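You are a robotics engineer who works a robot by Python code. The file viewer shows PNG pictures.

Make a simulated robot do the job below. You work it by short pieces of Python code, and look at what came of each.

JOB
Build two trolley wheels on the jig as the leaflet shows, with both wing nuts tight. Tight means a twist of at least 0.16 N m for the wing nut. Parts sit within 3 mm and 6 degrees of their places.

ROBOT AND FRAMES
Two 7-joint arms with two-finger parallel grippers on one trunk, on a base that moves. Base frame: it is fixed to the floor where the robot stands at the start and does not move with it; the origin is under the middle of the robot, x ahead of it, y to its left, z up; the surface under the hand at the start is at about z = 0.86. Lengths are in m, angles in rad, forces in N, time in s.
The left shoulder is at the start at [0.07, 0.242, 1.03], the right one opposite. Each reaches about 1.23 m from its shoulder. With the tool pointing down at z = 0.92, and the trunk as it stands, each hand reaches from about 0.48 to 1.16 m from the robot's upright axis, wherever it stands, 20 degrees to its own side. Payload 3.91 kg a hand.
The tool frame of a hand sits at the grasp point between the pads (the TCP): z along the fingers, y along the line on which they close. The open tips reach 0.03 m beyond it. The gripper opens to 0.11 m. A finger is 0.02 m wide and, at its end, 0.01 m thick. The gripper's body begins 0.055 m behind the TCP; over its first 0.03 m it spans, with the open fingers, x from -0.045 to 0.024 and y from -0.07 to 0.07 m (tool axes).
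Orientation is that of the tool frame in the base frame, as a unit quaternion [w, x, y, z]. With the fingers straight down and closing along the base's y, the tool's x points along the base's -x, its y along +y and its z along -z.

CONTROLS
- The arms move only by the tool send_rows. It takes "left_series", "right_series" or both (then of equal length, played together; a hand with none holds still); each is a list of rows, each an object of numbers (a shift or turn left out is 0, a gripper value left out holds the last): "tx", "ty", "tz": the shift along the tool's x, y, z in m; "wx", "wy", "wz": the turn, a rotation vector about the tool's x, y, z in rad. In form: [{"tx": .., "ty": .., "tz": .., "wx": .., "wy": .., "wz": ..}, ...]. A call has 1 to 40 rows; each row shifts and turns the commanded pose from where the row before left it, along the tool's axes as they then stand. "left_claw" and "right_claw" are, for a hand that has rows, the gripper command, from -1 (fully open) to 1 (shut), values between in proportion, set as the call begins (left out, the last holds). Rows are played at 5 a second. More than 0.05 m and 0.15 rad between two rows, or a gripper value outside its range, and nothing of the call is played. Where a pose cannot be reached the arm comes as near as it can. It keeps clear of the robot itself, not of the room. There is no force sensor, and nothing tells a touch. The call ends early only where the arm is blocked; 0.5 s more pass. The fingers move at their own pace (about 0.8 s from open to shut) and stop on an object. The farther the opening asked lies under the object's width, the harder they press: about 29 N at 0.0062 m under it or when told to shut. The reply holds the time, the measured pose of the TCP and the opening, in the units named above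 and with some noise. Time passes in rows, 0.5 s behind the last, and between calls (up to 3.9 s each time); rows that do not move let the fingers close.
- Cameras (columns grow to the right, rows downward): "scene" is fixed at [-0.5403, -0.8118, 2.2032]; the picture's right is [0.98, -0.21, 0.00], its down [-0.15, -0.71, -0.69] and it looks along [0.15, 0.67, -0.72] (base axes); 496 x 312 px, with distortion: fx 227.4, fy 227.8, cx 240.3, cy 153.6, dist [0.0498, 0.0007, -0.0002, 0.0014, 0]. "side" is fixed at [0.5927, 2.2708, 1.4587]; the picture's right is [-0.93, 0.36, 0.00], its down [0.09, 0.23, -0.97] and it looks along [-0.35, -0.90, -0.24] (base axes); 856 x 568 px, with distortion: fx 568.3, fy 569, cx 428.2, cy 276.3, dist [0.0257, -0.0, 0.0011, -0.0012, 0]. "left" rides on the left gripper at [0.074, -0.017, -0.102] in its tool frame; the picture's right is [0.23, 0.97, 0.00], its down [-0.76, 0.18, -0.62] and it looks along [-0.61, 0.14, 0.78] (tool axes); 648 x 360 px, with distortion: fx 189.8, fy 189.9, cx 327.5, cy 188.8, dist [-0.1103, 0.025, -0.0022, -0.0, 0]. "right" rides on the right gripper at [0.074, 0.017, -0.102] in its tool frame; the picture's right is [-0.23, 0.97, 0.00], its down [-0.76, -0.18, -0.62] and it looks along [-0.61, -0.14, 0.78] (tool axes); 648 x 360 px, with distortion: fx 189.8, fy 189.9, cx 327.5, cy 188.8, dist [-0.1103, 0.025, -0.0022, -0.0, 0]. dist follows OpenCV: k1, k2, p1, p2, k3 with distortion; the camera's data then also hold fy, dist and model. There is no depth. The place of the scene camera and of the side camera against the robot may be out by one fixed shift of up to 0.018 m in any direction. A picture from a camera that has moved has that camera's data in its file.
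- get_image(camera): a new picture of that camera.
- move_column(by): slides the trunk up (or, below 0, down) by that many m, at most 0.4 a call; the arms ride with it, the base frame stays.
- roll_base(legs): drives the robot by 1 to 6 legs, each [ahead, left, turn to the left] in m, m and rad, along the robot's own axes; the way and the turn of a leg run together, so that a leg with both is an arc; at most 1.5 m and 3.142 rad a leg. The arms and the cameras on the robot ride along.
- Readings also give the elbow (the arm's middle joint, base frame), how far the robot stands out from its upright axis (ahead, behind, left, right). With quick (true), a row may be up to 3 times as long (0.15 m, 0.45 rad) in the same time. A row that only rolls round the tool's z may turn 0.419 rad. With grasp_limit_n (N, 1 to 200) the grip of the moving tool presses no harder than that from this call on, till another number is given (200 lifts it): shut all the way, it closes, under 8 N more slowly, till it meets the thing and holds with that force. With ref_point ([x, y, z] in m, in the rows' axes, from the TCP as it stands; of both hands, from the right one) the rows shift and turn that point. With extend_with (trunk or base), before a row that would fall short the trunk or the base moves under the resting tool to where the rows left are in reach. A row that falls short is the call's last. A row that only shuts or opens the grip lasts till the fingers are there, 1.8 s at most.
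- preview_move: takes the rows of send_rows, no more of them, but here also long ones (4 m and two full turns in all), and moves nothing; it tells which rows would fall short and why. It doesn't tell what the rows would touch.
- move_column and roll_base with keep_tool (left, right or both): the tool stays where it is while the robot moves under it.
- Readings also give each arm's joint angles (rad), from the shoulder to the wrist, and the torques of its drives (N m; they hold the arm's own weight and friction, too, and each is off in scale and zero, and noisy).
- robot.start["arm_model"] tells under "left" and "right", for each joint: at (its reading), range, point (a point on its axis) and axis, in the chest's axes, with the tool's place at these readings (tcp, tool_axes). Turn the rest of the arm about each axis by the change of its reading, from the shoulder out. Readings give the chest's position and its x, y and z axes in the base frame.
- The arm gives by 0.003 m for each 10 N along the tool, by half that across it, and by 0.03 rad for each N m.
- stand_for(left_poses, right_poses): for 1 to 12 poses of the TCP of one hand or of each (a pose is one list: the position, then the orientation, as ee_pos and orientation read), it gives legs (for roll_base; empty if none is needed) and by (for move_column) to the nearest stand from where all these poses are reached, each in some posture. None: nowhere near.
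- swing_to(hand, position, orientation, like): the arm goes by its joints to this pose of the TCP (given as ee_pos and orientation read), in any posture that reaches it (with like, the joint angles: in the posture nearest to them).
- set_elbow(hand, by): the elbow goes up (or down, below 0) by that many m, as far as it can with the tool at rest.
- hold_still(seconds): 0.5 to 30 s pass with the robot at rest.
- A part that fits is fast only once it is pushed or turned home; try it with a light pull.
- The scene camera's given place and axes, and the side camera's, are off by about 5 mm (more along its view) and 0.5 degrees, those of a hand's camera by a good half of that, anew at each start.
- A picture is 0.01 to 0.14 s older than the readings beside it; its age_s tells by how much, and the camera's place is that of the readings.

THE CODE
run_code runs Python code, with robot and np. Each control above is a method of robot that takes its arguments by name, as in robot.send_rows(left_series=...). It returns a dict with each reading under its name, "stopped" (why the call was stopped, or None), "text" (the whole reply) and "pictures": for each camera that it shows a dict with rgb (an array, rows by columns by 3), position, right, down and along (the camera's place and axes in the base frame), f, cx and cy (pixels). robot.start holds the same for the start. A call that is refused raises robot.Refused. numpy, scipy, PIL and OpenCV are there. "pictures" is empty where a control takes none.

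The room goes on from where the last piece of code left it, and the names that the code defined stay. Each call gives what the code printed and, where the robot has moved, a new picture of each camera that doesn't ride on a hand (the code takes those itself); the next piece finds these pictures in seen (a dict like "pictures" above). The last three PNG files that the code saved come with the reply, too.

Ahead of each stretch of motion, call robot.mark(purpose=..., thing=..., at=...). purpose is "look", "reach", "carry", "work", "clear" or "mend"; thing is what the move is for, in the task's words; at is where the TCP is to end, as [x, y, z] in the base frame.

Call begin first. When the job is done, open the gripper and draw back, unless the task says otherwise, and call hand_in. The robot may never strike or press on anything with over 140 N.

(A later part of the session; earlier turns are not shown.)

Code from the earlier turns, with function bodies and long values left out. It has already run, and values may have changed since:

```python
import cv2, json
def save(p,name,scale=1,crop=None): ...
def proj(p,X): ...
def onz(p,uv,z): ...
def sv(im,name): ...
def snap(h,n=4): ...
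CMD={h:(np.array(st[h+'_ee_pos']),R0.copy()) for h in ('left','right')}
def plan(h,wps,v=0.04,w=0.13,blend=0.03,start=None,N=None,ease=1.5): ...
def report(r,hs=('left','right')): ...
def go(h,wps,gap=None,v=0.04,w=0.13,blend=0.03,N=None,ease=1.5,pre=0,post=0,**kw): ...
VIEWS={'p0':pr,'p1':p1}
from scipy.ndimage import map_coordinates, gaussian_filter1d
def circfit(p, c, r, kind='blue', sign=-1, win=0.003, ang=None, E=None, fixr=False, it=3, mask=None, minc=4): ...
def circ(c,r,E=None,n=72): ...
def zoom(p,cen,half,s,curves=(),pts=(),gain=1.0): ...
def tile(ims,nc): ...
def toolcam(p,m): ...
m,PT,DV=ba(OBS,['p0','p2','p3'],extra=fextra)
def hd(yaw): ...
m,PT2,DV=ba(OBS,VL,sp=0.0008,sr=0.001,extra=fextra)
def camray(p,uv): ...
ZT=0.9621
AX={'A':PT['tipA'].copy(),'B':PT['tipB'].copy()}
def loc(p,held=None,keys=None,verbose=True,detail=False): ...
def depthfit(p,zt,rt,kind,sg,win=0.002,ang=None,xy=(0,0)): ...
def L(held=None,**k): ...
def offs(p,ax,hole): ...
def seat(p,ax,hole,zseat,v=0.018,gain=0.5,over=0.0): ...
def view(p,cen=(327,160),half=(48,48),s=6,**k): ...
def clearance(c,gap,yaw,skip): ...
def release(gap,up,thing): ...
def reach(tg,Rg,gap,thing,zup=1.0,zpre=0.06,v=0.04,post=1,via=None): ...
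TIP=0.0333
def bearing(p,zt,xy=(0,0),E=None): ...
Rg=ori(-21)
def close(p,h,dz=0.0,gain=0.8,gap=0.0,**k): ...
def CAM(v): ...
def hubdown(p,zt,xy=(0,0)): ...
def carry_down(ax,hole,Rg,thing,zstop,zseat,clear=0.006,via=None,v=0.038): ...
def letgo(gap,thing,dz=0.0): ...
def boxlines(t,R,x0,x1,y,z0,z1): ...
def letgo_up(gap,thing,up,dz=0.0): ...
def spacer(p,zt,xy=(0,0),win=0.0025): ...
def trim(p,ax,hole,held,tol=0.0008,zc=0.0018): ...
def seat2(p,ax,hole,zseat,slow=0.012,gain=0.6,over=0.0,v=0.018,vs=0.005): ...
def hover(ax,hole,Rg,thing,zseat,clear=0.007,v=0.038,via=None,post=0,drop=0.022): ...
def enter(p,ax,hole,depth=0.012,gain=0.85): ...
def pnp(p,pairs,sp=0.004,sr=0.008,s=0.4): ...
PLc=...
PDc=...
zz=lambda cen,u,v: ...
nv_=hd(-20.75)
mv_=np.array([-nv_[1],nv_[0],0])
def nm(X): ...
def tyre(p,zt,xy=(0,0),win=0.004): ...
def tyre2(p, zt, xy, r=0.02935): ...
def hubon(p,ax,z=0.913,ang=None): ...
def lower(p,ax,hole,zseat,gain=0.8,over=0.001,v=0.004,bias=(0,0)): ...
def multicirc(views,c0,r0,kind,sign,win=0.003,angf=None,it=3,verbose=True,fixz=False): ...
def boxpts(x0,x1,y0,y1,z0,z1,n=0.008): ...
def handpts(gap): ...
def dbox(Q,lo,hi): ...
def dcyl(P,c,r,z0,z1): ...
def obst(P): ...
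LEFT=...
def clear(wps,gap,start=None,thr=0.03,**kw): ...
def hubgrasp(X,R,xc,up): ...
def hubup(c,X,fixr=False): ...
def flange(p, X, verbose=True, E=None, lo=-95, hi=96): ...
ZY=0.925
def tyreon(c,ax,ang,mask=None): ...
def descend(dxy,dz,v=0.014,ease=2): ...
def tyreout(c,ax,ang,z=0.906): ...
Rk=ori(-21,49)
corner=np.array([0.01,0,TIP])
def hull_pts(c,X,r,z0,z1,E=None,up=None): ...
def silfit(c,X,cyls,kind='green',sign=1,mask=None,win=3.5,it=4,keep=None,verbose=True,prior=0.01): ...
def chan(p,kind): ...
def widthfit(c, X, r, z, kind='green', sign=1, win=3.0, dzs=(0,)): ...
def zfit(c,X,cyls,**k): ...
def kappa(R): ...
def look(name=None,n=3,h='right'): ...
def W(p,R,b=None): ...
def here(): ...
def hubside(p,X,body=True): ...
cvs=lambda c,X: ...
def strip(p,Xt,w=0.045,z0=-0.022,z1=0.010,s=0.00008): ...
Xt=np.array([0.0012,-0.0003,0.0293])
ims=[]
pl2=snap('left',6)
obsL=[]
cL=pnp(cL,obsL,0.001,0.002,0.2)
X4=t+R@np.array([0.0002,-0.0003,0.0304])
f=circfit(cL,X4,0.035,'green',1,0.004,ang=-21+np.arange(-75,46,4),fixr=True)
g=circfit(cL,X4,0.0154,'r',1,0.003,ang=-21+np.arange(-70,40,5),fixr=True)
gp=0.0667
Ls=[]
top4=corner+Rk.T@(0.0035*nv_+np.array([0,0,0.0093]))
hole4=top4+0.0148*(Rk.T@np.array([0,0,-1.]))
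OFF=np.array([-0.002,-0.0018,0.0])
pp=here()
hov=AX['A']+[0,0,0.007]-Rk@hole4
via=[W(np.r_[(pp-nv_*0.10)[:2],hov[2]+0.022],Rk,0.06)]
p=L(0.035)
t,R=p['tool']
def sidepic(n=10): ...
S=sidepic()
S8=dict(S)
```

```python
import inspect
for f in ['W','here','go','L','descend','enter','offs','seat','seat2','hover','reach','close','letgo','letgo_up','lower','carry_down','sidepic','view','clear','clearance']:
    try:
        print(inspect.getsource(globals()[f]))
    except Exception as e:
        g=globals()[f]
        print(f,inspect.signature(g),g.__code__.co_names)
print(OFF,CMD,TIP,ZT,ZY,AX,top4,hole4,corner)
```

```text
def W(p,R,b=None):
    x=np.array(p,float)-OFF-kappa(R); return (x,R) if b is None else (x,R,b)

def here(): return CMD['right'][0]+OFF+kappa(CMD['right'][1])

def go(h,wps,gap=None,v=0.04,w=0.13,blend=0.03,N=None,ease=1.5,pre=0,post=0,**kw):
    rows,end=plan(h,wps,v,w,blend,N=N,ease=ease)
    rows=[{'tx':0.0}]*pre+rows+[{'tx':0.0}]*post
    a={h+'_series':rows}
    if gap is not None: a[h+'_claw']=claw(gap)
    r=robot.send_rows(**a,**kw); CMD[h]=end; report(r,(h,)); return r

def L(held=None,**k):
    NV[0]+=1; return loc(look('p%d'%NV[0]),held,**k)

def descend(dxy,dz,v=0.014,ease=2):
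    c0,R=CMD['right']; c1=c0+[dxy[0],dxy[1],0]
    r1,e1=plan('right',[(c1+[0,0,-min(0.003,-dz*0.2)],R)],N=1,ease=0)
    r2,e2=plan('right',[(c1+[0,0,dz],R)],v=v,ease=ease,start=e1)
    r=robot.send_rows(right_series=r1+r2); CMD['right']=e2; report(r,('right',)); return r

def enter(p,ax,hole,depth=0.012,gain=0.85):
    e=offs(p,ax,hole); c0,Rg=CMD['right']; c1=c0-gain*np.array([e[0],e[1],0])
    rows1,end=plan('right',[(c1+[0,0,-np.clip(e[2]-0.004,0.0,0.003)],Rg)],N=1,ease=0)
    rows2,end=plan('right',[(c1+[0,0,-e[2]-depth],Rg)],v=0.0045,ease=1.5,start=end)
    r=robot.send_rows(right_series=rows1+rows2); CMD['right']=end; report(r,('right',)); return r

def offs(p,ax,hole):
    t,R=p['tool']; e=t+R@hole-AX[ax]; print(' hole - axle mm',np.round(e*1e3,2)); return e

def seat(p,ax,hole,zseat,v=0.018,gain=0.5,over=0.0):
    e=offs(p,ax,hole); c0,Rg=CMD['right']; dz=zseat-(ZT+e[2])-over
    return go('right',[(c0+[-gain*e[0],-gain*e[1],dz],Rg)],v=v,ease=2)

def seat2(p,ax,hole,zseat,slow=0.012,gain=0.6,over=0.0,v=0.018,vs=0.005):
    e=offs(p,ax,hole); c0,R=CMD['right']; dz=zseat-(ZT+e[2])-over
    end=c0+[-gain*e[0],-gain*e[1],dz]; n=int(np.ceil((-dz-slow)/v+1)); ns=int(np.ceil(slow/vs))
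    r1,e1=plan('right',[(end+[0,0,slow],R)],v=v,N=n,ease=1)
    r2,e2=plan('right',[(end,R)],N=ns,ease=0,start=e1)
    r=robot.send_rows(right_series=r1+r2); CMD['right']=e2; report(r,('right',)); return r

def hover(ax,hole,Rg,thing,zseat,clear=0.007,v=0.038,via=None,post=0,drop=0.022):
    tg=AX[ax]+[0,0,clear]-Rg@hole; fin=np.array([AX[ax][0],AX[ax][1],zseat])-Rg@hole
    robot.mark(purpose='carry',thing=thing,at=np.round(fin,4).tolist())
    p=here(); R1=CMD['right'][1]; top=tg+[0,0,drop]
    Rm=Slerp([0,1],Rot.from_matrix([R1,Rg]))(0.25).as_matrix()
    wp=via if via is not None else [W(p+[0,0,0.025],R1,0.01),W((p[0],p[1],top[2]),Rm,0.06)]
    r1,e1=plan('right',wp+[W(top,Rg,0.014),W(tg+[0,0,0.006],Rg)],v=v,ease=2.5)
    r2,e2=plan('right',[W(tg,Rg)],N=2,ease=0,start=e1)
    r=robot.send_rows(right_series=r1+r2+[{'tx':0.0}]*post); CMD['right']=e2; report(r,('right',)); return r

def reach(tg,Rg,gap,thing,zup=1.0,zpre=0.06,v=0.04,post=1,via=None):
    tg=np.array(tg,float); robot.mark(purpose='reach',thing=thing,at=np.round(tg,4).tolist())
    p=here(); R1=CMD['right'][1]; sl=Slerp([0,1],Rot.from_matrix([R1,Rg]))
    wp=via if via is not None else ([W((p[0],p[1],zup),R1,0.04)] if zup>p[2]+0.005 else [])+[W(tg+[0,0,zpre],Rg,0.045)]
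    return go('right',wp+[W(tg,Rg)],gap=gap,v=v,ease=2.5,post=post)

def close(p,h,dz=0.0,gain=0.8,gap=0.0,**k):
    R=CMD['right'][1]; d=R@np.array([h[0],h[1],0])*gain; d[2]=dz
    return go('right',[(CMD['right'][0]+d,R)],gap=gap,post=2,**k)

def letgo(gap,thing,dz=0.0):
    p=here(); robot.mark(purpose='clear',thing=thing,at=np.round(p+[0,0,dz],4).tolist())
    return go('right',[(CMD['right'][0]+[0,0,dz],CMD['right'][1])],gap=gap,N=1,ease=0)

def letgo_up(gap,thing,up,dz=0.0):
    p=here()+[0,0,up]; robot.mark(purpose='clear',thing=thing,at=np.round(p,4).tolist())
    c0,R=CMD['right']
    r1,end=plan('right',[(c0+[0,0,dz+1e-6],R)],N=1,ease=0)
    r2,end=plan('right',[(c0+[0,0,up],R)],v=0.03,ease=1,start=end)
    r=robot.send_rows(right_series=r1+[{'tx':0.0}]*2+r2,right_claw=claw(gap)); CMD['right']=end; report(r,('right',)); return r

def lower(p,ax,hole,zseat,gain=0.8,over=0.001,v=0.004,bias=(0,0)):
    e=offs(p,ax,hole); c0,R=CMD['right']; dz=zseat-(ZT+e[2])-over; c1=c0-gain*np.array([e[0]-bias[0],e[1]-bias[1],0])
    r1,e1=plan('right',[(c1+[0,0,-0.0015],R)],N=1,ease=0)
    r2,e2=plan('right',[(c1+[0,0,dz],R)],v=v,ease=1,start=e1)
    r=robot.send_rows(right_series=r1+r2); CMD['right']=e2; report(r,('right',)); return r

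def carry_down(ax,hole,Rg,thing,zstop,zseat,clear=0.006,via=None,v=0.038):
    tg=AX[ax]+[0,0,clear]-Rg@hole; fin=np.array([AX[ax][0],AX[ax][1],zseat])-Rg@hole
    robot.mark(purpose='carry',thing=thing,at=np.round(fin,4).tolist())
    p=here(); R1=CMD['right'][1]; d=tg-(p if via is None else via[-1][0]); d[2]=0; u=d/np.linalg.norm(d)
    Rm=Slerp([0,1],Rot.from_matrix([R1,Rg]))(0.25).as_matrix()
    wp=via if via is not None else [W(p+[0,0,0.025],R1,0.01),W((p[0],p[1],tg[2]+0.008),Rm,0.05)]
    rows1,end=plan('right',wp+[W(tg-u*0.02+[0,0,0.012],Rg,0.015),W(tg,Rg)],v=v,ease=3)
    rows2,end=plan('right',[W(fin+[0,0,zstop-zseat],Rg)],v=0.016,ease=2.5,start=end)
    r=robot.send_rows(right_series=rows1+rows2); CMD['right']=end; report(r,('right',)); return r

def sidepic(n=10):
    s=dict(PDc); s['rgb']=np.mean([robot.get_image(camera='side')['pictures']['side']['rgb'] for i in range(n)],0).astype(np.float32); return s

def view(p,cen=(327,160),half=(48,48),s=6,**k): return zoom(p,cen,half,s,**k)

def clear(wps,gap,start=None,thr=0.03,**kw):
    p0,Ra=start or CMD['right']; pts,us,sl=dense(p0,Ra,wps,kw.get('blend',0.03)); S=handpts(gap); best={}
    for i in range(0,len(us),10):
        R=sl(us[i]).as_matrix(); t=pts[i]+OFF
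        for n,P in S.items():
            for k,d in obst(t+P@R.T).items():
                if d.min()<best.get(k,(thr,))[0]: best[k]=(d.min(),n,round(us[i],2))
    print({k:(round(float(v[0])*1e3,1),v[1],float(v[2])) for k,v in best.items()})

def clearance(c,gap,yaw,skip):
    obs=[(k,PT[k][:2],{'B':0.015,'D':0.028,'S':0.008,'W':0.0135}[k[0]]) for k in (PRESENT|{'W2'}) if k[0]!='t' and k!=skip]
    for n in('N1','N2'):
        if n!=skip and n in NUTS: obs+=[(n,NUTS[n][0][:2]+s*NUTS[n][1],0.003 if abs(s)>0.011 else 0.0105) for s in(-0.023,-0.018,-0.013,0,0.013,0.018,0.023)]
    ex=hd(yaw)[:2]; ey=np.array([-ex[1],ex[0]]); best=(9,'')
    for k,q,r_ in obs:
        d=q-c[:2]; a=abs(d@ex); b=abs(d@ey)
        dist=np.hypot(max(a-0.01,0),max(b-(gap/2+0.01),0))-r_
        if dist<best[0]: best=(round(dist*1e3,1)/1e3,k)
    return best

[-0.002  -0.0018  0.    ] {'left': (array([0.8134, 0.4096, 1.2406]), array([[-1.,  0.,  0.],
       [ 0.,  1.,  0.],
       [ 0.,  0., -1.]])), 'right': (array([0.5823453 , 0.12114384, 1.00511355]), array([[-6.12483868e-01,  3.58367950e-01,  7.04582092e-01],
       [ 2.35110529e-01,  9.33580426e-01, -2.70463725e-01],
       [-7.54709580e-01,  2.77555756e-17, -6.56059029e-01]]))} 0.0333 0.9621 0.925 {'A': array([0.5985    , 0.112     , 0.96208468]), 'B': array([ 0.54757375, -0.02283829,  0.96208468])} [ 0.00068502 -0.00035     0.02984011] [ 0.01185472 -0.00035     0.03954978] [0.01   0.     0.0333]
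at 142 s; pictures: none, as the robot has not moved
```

```python
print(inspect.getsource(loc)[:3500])
p=L(0.037)
t,R=p['tool']; e=offs(p,'A',hole4)
X=t+R@top4; c=p['cam']
sv(zoom(c,proj(c,X),(110,80),4,[proj(c,circ(X,0.035)),proj(c,circ([*AX['A'][:2],ZY],0.02935))],[proj(c,AX['A'])],gain=1.3),'a.png')
save(p,'b.png',2)
s=sidepic()
sv(zoom(s,proj(s,AX['A']),(45,35),10,[proj(s,circ(X,0.035)),proj(s,circ([*AX['A'][:2],ZY],0.02935))]),'c.png')
```

```text
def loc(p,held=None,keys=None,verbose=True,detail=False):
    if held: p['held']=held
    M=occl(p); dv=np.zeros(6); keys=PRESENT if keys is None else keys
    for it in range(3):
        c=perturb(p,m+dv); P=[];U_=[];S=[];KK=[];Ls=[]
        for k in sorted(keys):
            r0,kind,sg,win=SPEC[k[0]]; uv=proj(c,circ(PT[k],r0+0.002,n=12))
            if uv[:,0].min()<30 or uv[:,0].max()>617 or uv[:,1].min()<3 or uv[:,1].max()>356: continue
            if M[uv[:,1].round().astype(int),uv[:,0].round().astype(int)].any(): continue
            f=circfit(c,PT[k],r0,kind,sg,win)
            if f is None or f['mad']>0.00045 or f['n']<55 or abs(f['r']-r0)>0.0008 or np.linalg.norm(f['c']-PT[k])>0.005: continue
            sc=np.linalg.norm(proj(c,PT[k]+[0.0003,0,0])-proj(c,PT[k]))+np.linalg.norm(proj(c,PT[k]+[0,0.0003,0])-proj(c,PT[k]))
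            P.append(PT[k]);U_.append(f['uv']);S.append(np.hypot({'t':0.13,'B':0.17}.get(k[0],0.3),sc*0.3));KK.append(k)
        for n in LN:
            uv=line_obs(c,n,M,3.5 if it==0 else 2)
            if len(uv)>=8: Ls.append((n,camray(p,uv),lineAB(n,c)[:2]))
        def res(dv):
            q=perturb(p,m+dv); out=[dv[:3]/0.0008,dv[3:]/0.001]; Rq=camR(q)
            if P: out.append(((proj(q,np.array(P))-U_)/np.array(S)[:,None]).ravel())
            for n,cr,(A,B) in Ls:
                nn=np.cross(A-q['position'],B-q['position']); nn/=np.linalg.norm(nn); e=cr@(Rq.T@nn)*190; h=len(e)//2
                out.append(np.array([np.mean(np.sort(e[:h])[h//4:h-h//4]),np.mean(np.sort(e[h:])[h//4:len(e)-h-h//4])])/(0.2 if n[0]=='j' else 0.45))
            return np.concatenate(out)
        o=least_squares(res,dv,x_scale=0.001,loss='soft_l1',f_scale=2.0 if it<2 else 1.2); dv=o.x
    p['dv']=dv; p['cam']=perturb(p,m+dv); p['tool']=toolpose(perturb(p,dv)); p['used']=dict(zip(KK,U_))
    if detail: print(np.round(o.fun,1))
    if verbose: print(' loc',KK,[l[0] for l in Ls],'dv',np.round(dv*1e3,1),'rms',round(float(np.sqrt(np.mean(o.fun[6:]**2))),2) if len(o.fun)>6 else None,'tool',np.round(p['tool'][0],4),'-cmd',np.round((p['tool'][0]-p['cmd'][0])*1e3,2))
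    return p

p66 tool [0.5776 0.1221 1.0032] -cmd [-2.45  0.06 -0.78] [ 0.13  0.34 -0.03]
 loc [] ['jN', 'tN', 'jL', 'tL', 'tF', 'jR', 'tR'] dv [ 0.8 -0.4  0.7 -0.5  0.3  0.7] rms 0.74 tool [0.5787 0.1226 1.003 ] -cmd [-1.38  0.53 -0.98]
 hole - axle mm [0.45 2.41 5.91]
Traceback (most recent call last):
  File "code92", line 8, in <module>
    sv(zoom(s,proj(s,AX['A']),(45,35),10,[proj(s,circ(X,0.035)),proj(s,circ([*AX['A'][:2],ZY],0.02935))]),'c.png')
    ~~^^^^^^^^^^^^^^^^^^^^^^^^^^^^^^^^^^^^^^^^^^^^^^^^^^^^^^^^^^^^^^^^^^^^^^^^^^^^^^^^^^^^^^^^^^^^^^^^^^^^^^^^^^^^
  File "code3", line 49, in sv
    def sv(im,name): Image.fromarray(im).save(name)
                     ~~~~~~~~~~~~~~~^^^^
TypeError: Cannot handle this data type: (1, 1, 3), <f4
at 142 s; pictures: a.png, b.png
```

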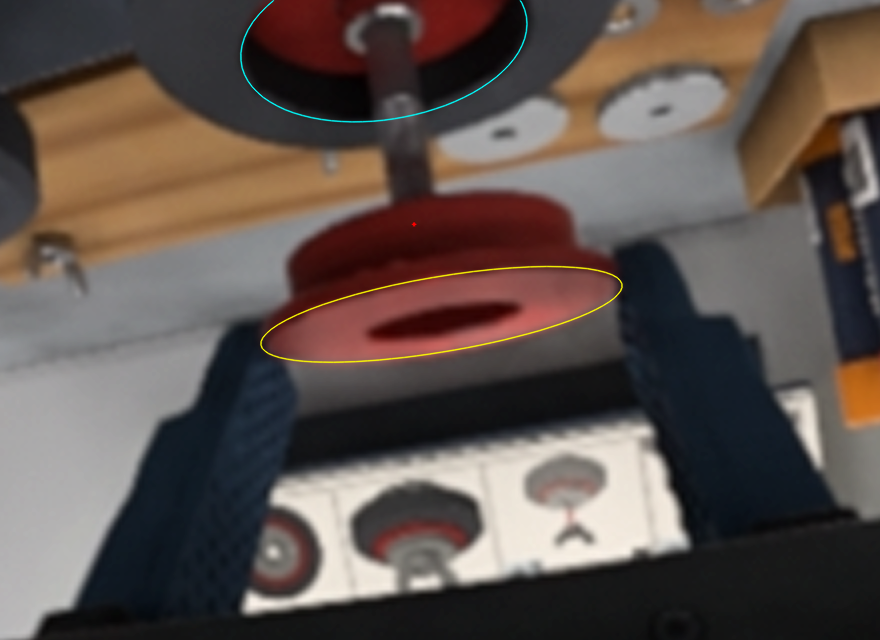

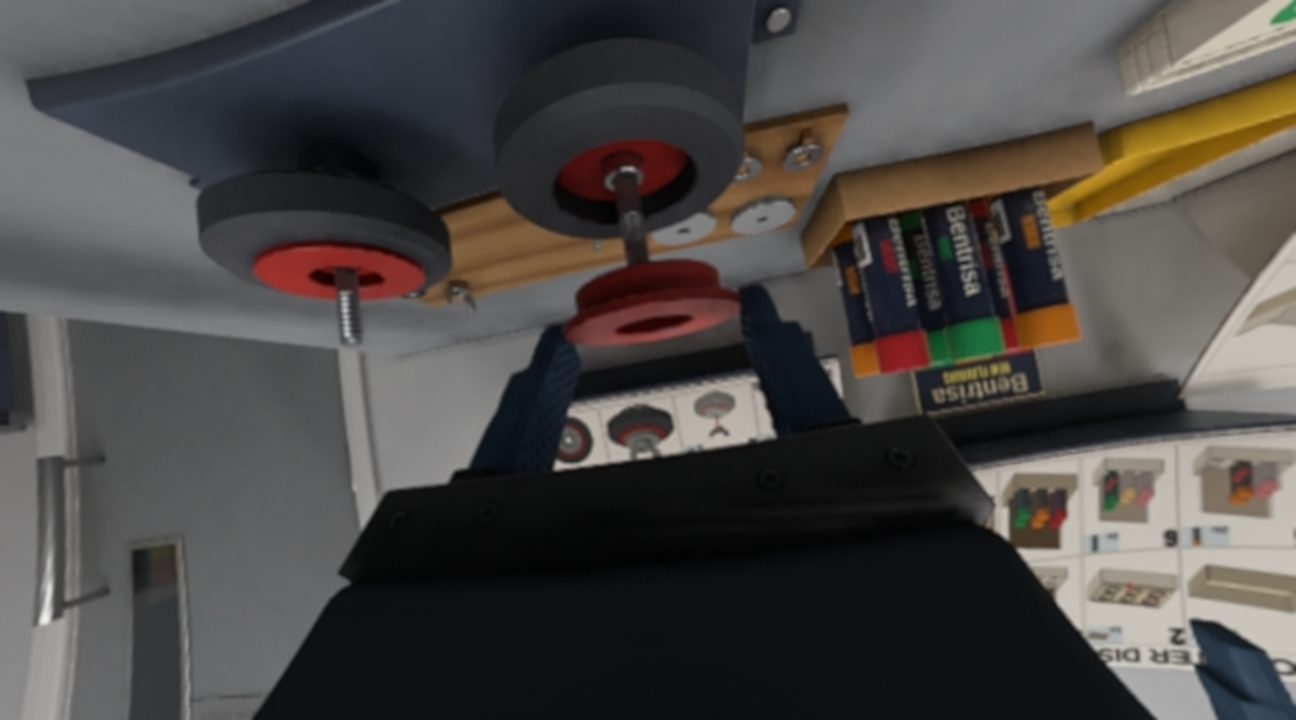

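```python
r=descend((-0.0009,-0.0021),-(ZT+e[2]-(ZY+0.004)))
p=L(0.037)
t,R=p['tool']; e=offs(p,'A',hole4)
X=t+R@top4; c=p['cam']; Hb=t+R@hole4
sv(zoom(c,proj(c,X),(90,60),6,[proj(c,circ(X,0.035)),proj(c,circ([*AX['A'][:2],ZY],0.02935)),proj(c,circ(Hb,0.0285))],[proj(c,AX['A'])],gain=1.5),'a.png')
sv(zoom(c,proj(c,X),(90,60),6,gain=2),'b.png')
s=sidepic(); s8=dict(s); s8['rgb']=s['rgb'].round().astype(np.uint8)
sv(zoom(s8,proj(s,AX['A']-[0,0,0.03]),(45,25),12,[proj(s,circ(X,0.035))]),'c.png')
```

```text
right t 143.1 pos [0.58   0.1176 0.9665] err mm [-1.4 -1.4  0.4] rot deg [-0.    0.2  -0.05] gap 0.0667 q [2.115, 0.134, -1.855, 2.171, -1.848, 1.709, -0.792] tq [36.77, 4.16, 14.74, -5.96, -0.48, 0.49, 0.12]
p67 tool [0.5783 0.1183 0.9672] -cmd [-0.86 -1.61  2.18] [ 0.19  0.18 -0.08]
 loc [] ['jN', 'tN', 'jL', 'tL', 'tF', 'jR'] dv [ 0.2 -2.4 -0.3 -0.2  0.2  0.5] rms 1.48 tool [0.5782 0.1191 0.9648] -cmd [-0.92 -0.87 -0.15]
 hole - axle mm [  0.09  -1.07 -32.23]
at 143 s; pictures: scene, side, a.png, b.png, c.png
```

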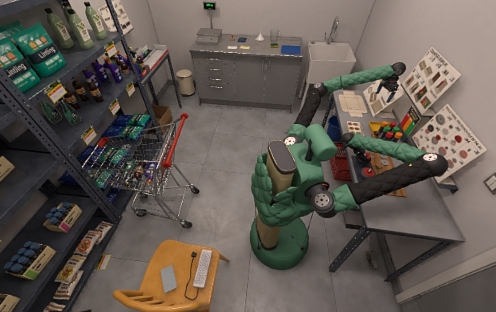

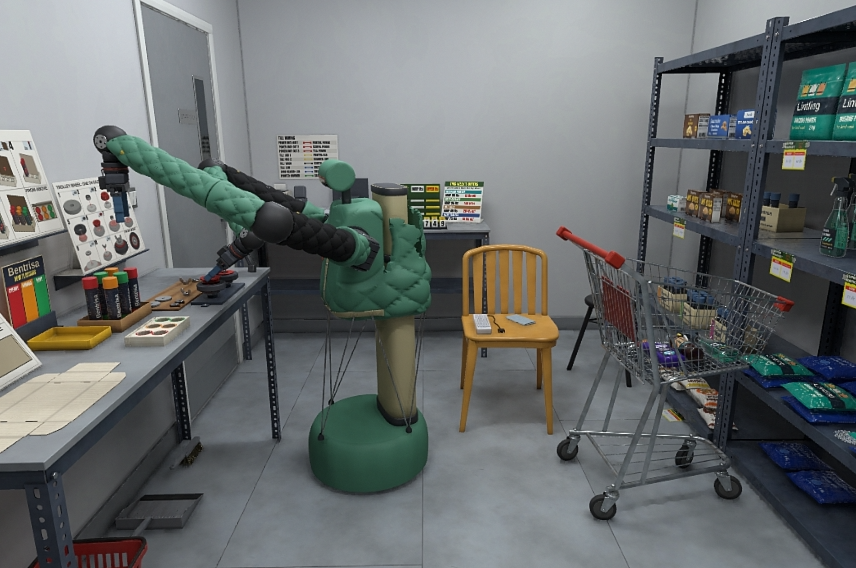

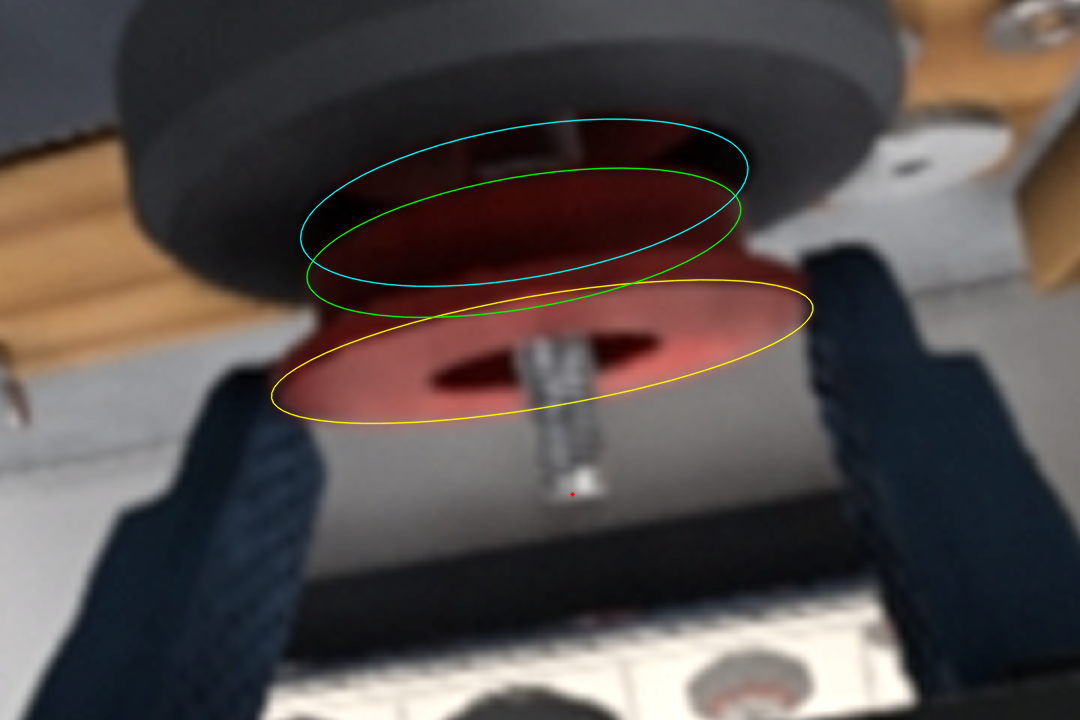

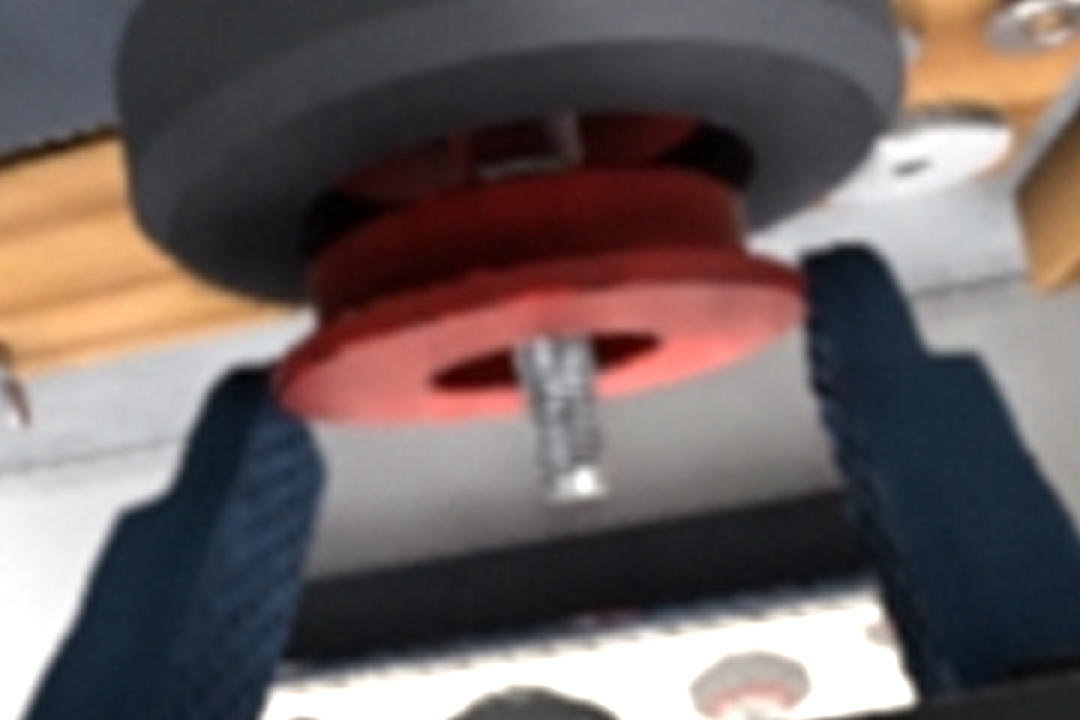

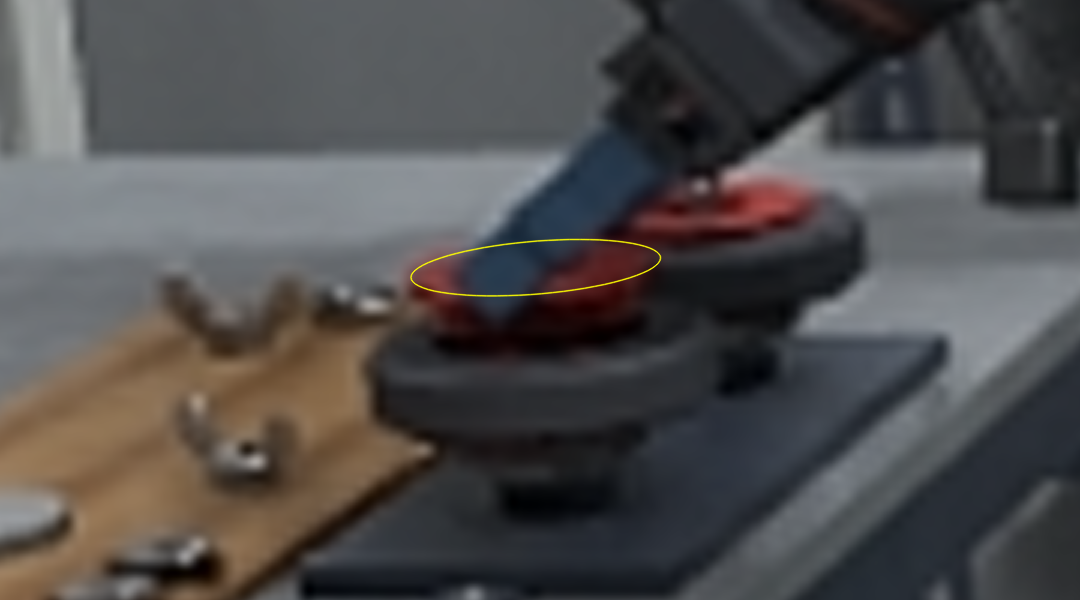

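```python
c0,R=CMD['right']
r=go('right',[(c0+[-0.0002,0.0006,-0.004],R)],N=2,ease=0)
def chk():
    global p,t,R,e,X,c,Hb
    p=L(0.037)
    t,R=p['tool']; e=offs(p,'A',hole4)
    X=t+R@top4; c=p['cam']; Hb=t+R@hole4
    sv(zoom(c,proj(c,X),(70,45),8,[proj(c,circ(X,0.035)),proj(c,circ([*AX['A'][:2],ZY],0.02935)),proj(c,circ(Hb,0.0285))],[proj(c,AX['A'])],gain=1.5),'a.png')
    sv(zoom(c,proj(c,X),(70,45),8,gain=2.5),'b.png')
chk()
```

```text
right t 143.8 pos [0.5801 0.1181 0.9613] err mm [-1.1 -1.5 -0.8] rot deg [-0.    0.2  -0.05] gap 0.0667 q [2.11, 0.133, -1.861, 2.171, -1.854, 1.707, -0.785] tq [37.68, 3.95, 14.67, -5.04, -0.6, 0.61, 0.17]
p68 tool [0.5764 0.1194 0.962 ] -cmd [-2.57 -1.11  1.06] [0.22 0.22 0.02]
 loc [] ['jN', 'tN', 'jL', 'tL', 'tF', 'jR'] dv [ 0.1 -1.9  1.7 -0.3  0.1  0.5] rms 1.66 tool [0.578  0.119  0.9602] -cmd [-0.96 -1.51 -0.82]
 hole - axle mm [ -0.16  -1.07 -36.91]
at 144 s; pictures: scene, side, a.png, b.png
```

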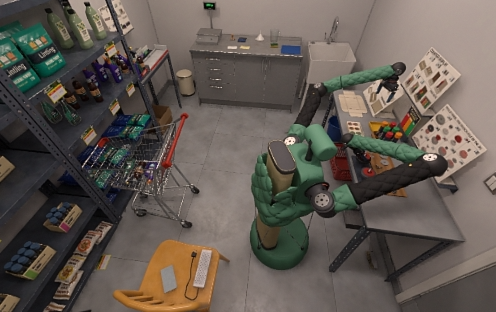

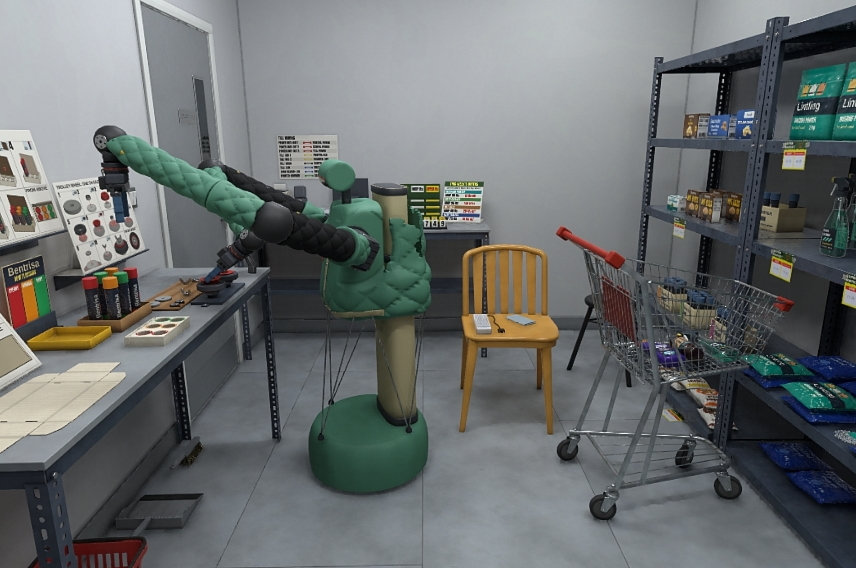

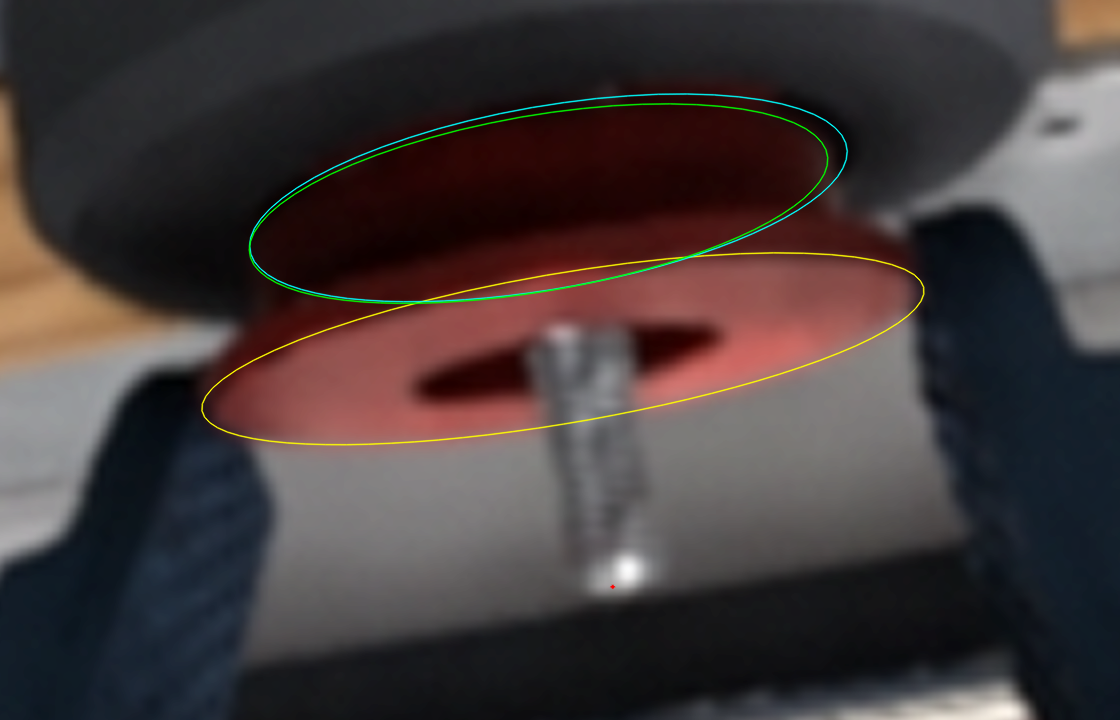

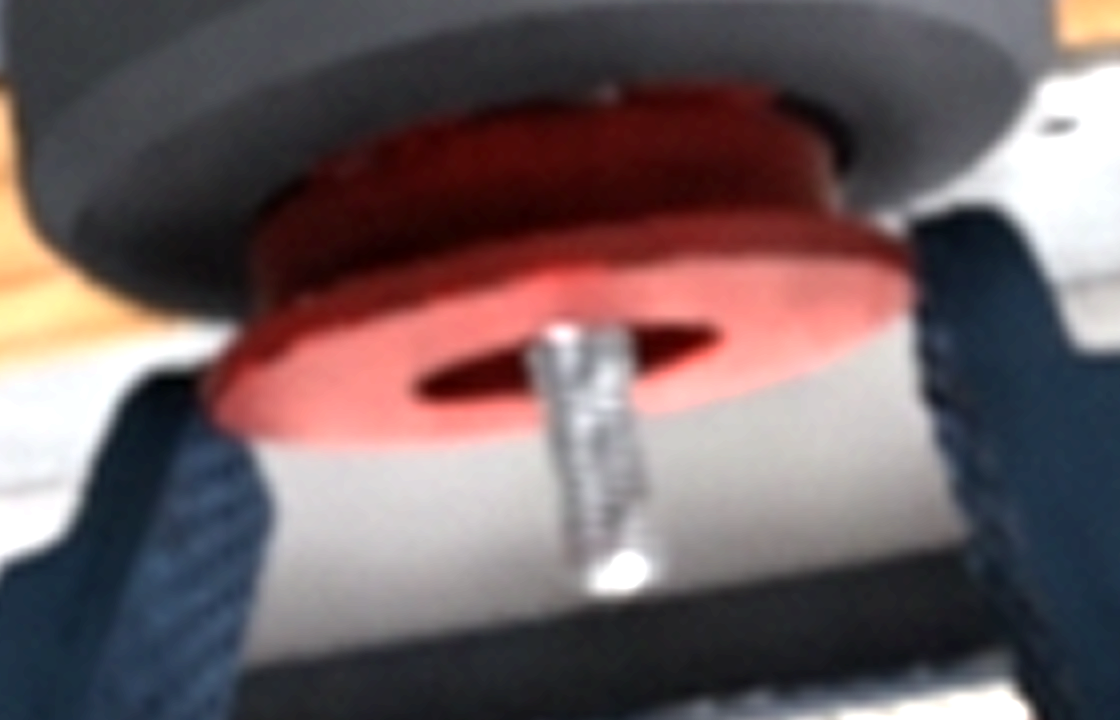

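```python
c0,R=CMD['right']
c1=c0+0.0011*mv_
r1,e1=plan('right',[(c1+[0,0,-0.0003],R)],N=1,ease=0)
r2,e2=plan('right',[(c1+[0,0,-0.0052],R)],N=3,ease=0,start=e1)
r=robot.send_rows(right_series=r1+r2); CMD['right']=e2; report(r,('right',))
chk()
```

```text
right t 144.8 pos [0.5799 0.1202 0.9574] err mm [-1.7 -0.5  0.5] rot deg [-0.    0.2  -0.05] gap 0.0667 q [2.105, 0.127, -1.866, 2.169, -1.859, 1.705, -0.782] tq [35.32, 4.95, 13.18, -5.62, -0.63, 0.33, 0.06]
p69 tool [0.5766 0.1197 0.9567] -cmd [-2.72 -1.85  0.91] [ 0.16  0.28 -0.03]
 loc [] ['jN', 'tN', 'jL', 'tL', 'tF', 'jR'] dv [ 1.2 -1.1  1.2 -0.4  0.4  0.8] rms 1.61 tool [0.5783 0.1204 0.9558] -cmd [-1.04 -1.18  0.03]
 hole - axle mm [  0.11   0.26 -41.28]
at 145 s; pictures: scene, side, a.png, b.png
```

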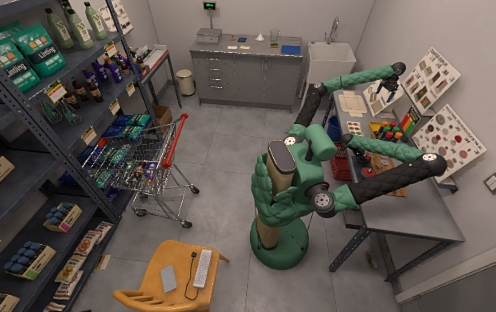

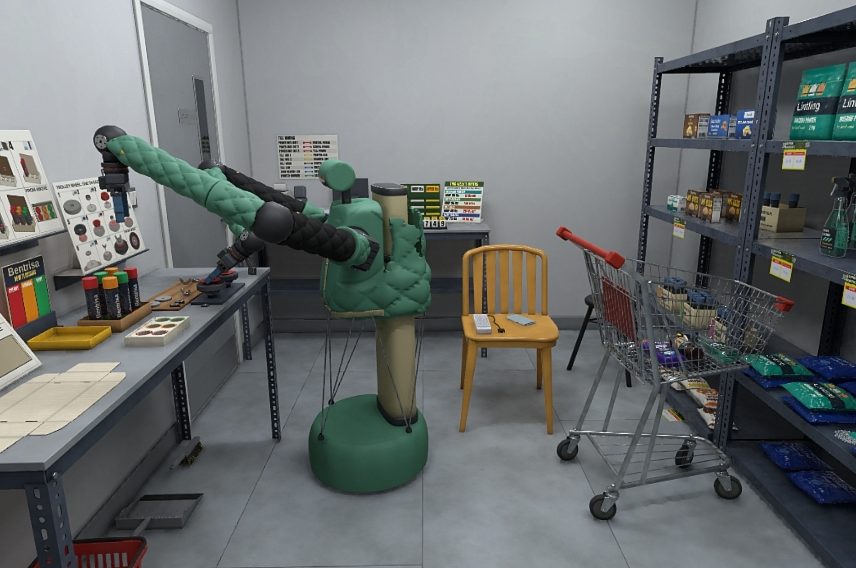

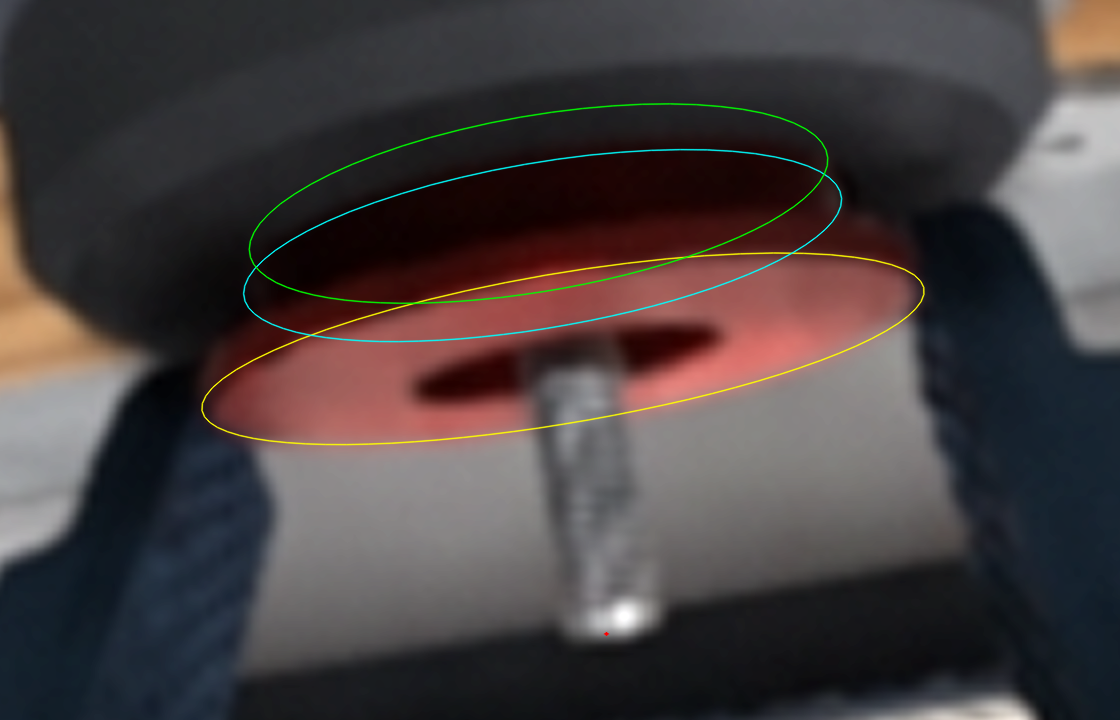

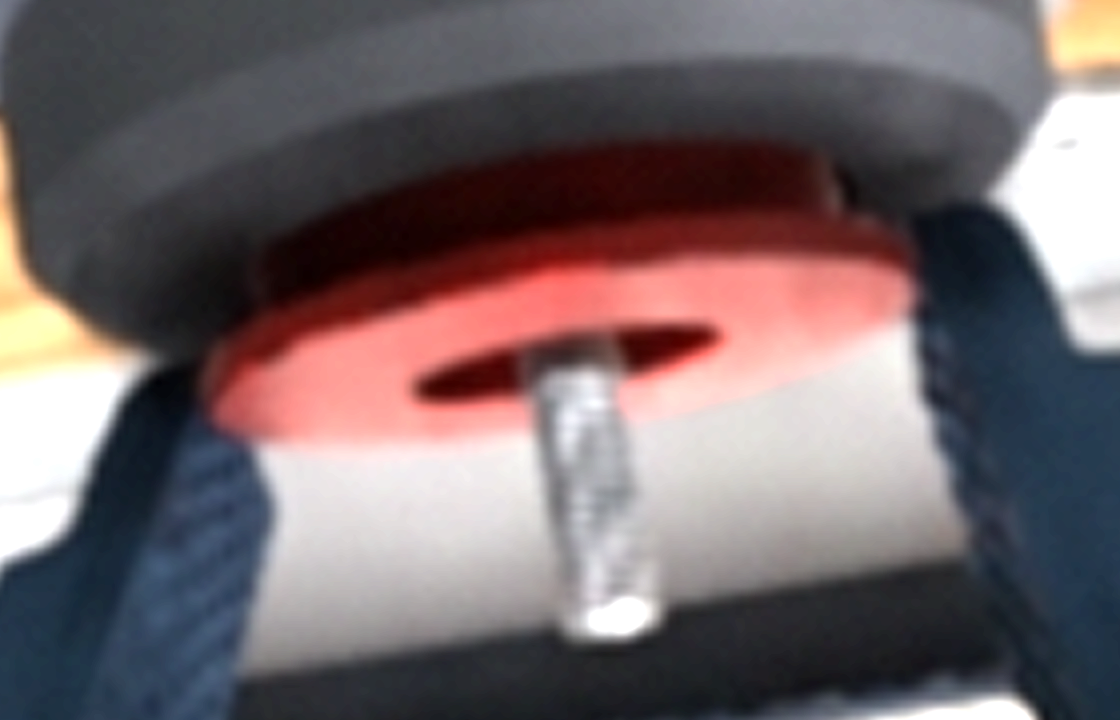

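```python
r=letgo(0.084,'hub half (flange up)')
p=L()
t,R=p['tool']; c=p['cam']; Xs=np.array([*AX['A'][:2],0.929])
sv(zoom(c,proj(c,Xs),(80,50),7,[proj(c,circ(Xs,0.035)),proj(c,circ(Xs,0.01535))],[proj(c,AX['A'])],gain=1.5),'a.png')
sv(zoom(c,proj(c,Xs),(80,50),7,gain=2.5),'b.png')
```

```text
right t 145.5 pos [0.5812 0.1182 0.9574] err mm [-0.4 -2.5  0.5] rot deg [-0.03  0.36 -0.19] gap 0.0838 q [2.105, 0.129, -1.868, 2.169, -1.861, 1.705, -0.784] tq [35.89, 3.6, 14.67, -5.48, -0.47, 0.58, 0.06]
p70 tool [0.5787 0.119  0.955 ] -cmd [-0.64 -2.55 -0.8 ] [ 0.11  0.36 -0.13]
 loc ['tipA'] ['jN', 'tN', 'jL', 'tL', 'jR'] dv [ 0.9 -0.6  0.4 -0.   0.4  0.2] rms 1.08 tool [0.5796 0.1198 0.9545] -cmd [ 0.24 -1.8  -1.25]
at 146 s; pictures: scene, side, a.png, b.png
```

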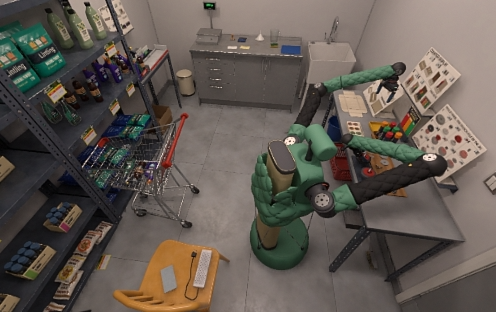

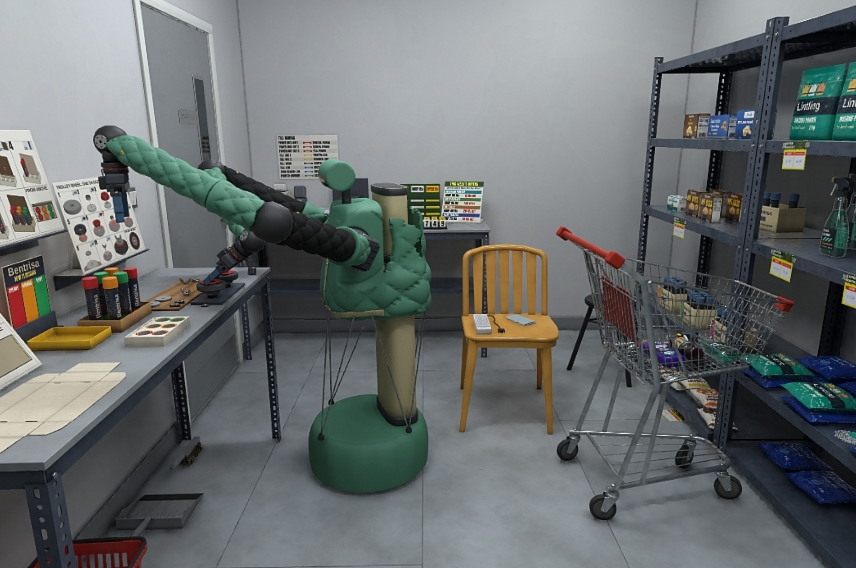

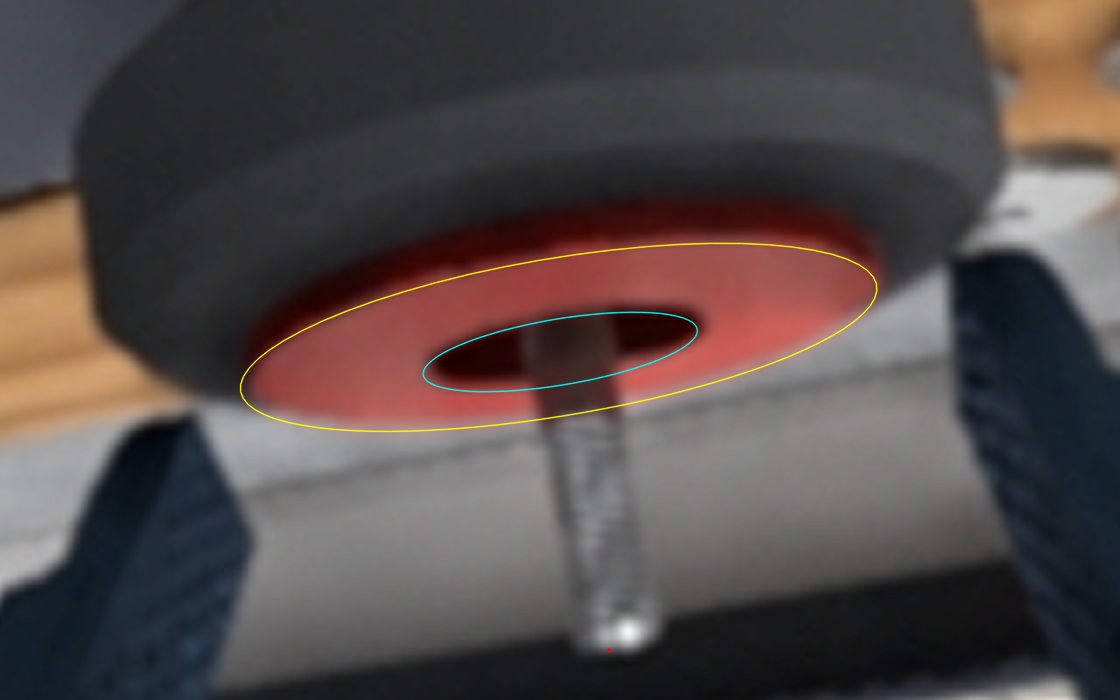

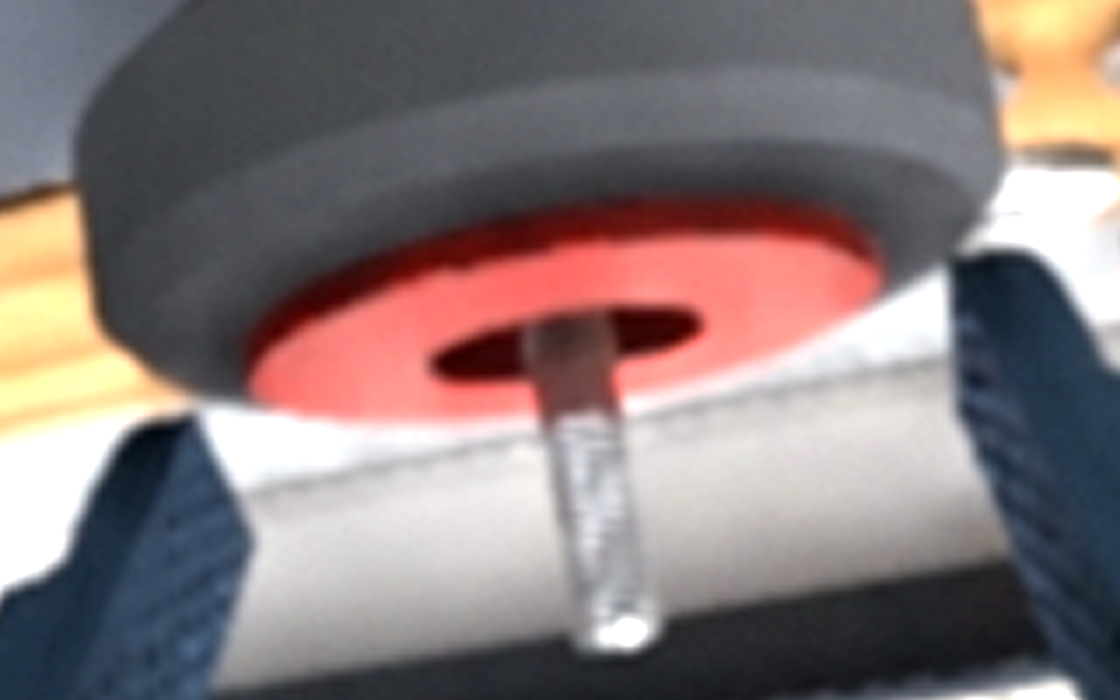

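```python
print(LEFT)
print({k:np.round(v,4) for k,v in PT.items()})
tg=np.array([*PT['B1'][:2],0.8756-0.005+TIP])
p0=here(); R1=CMD['right'][1]
wp=[W(p0+[0,0,0.062],R1,0.045),W(tg+[0,0,0.085],Rg,0.03),W(tg+[0,0,0.04],Rg)]
clear(wp,0.084)
rows,end=plan('right',wp,v=0.04,ease=2.5); print(len(rows))
print(robot.preview_move(right_series=rows)['text'][:600])
```

```text
{'B1': (array([ 0.61473374, -0.14828662,  0.87558589]), 0.015, 0.86, np.float64(0.875585891813315)), 'B2': (array([ 0.65729937, -0.17064946,  0.87558589]), 0.015, 0.86, np.float64(0.875585891813315)), 'D3': (array([0.7626217 , 0.06981942, 0.87303572]), 0.028, 0.86, np.float64(0.8730357247800016)), 'D4': (array([0.79776665, 0.13044309, 0.87303572]), 0.028, 0.86, np.float64(0.8730357247800016)), 'W1': (array([0.70646076, 0.13816049, 0.87620845]), 0.0135, 0.86, np.float64(0.87620845298163)), 'W2': (array([0.7201476 , 0.17502072, 0.87620845]), 0.0135, 0.86, np.float64(0.87620845298163)), 'N1': (array([ 0.69263257, -0.14524055,  0.87515494]), 0.023, 0.86, 0.891), 'N2': (array([0.68839033, 0.03489294, 0.8763958 ]), 0.023, 0.86, 0.891)}
{'B1': array([ 0.6147, -0.1483,  0.8756]), 'B2': array([ 0.6573, -0.1706,  0.8756]), 'B3': array([ 0.6257, -0.0816,  0.8756]), 'B4': array([0.7099, 0.0905, 0.8756]), 'D1': array([ 0.6971, -0.0776,  0.873 ]), 'D2': array([ 0.7433, -0.0119,  0.873 ]), 'D3': array([0.7626, 0.0698, 0.873 ]), 'D4': array([0.7978, 0.1304, 0.873 ]), 'S1': array([ 0.6435, -0.0412,  0.8819]), 'S2': array([0.7481, 0.1497, 0.8819]), 'W1': array([0.7065, 0.1382, 0.8762]), 'W2': array([0.7201, 0.175 , 0.8762]), 'trayNR': array([ 0.5671, -0.1656,  0.8643]), 'trayFR': array([ 0.7148, -0.2224,  0.866 ]), 'tipA': array([0.5988, 0.1122, 0.9621]), 'tipB': array([ 0.5476, -0.0228,  0.9621]), 'trayNL': array([0.7083, 0.2047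, 0.8677]), 'trayFL': array([0.856 , 0.1479, 0.8694])}
{'tyreA': (2.5, 'fingers', 0.0), 'axleA': (23.0, 'fingers', 1.15)}
13
every row is in reach
at 146 s; pictures: scene, side
```

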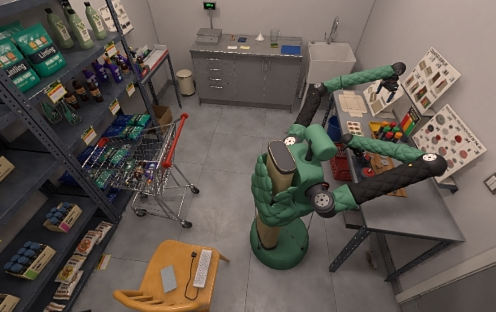

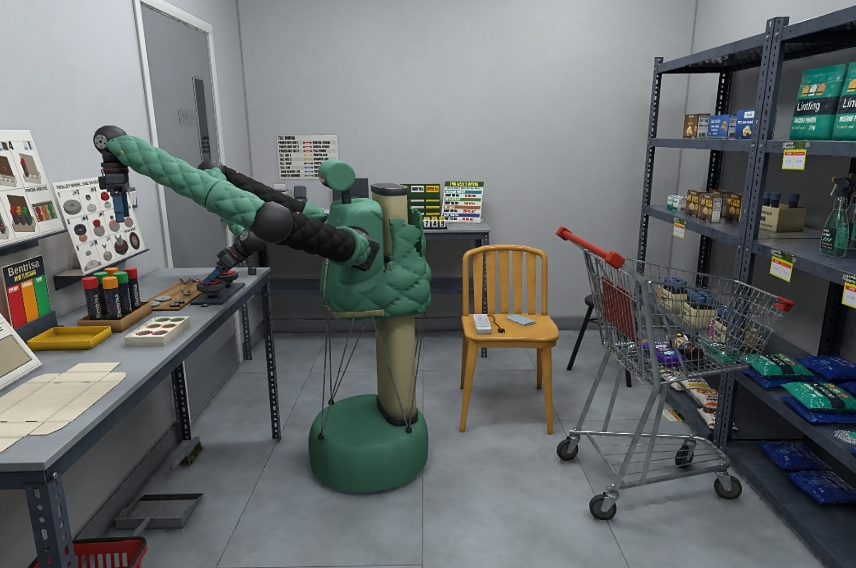

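```python
robot.mark(purpose='reach',thing='bearing',at=np.round(tg,4).tolist())
r=go('right',wp,v=0.04,ease=2.5)
p=L()
save(p,'a.png',2)
```

```text
right t 148.6 pos [ 0.6159 -0.1483  0.9418] err mm [-0.8 -1.8 -2.1] rot deg [-0.02 -0.11  0.27] gap 0.0838 q [1.922, 0.84, -1.751, 2.168, -1.342, 1.508, -1.478] tq [36.23, -7.65, 16.92, -3.76, -0.01, 0.05, 0.05]
p71 tool [ 0.6153 -0.1503  0.9433] -cmd [-1.46 -3.78 -0.6 ] [-0.05  0.03  0.2 ]
 loc ['B1', 'B2'] ['tN', 'tF', 'jR', 'tR'] dv [ 0.4 -0.1  0.1 -0.1  0.6 -0.2] rms 0.77 tool [ 0.6155 -0.1498  0.9432] -cmd [-1.25 -3.37 -0.75]
at 149 s; pictures: scene, side, a.png
```

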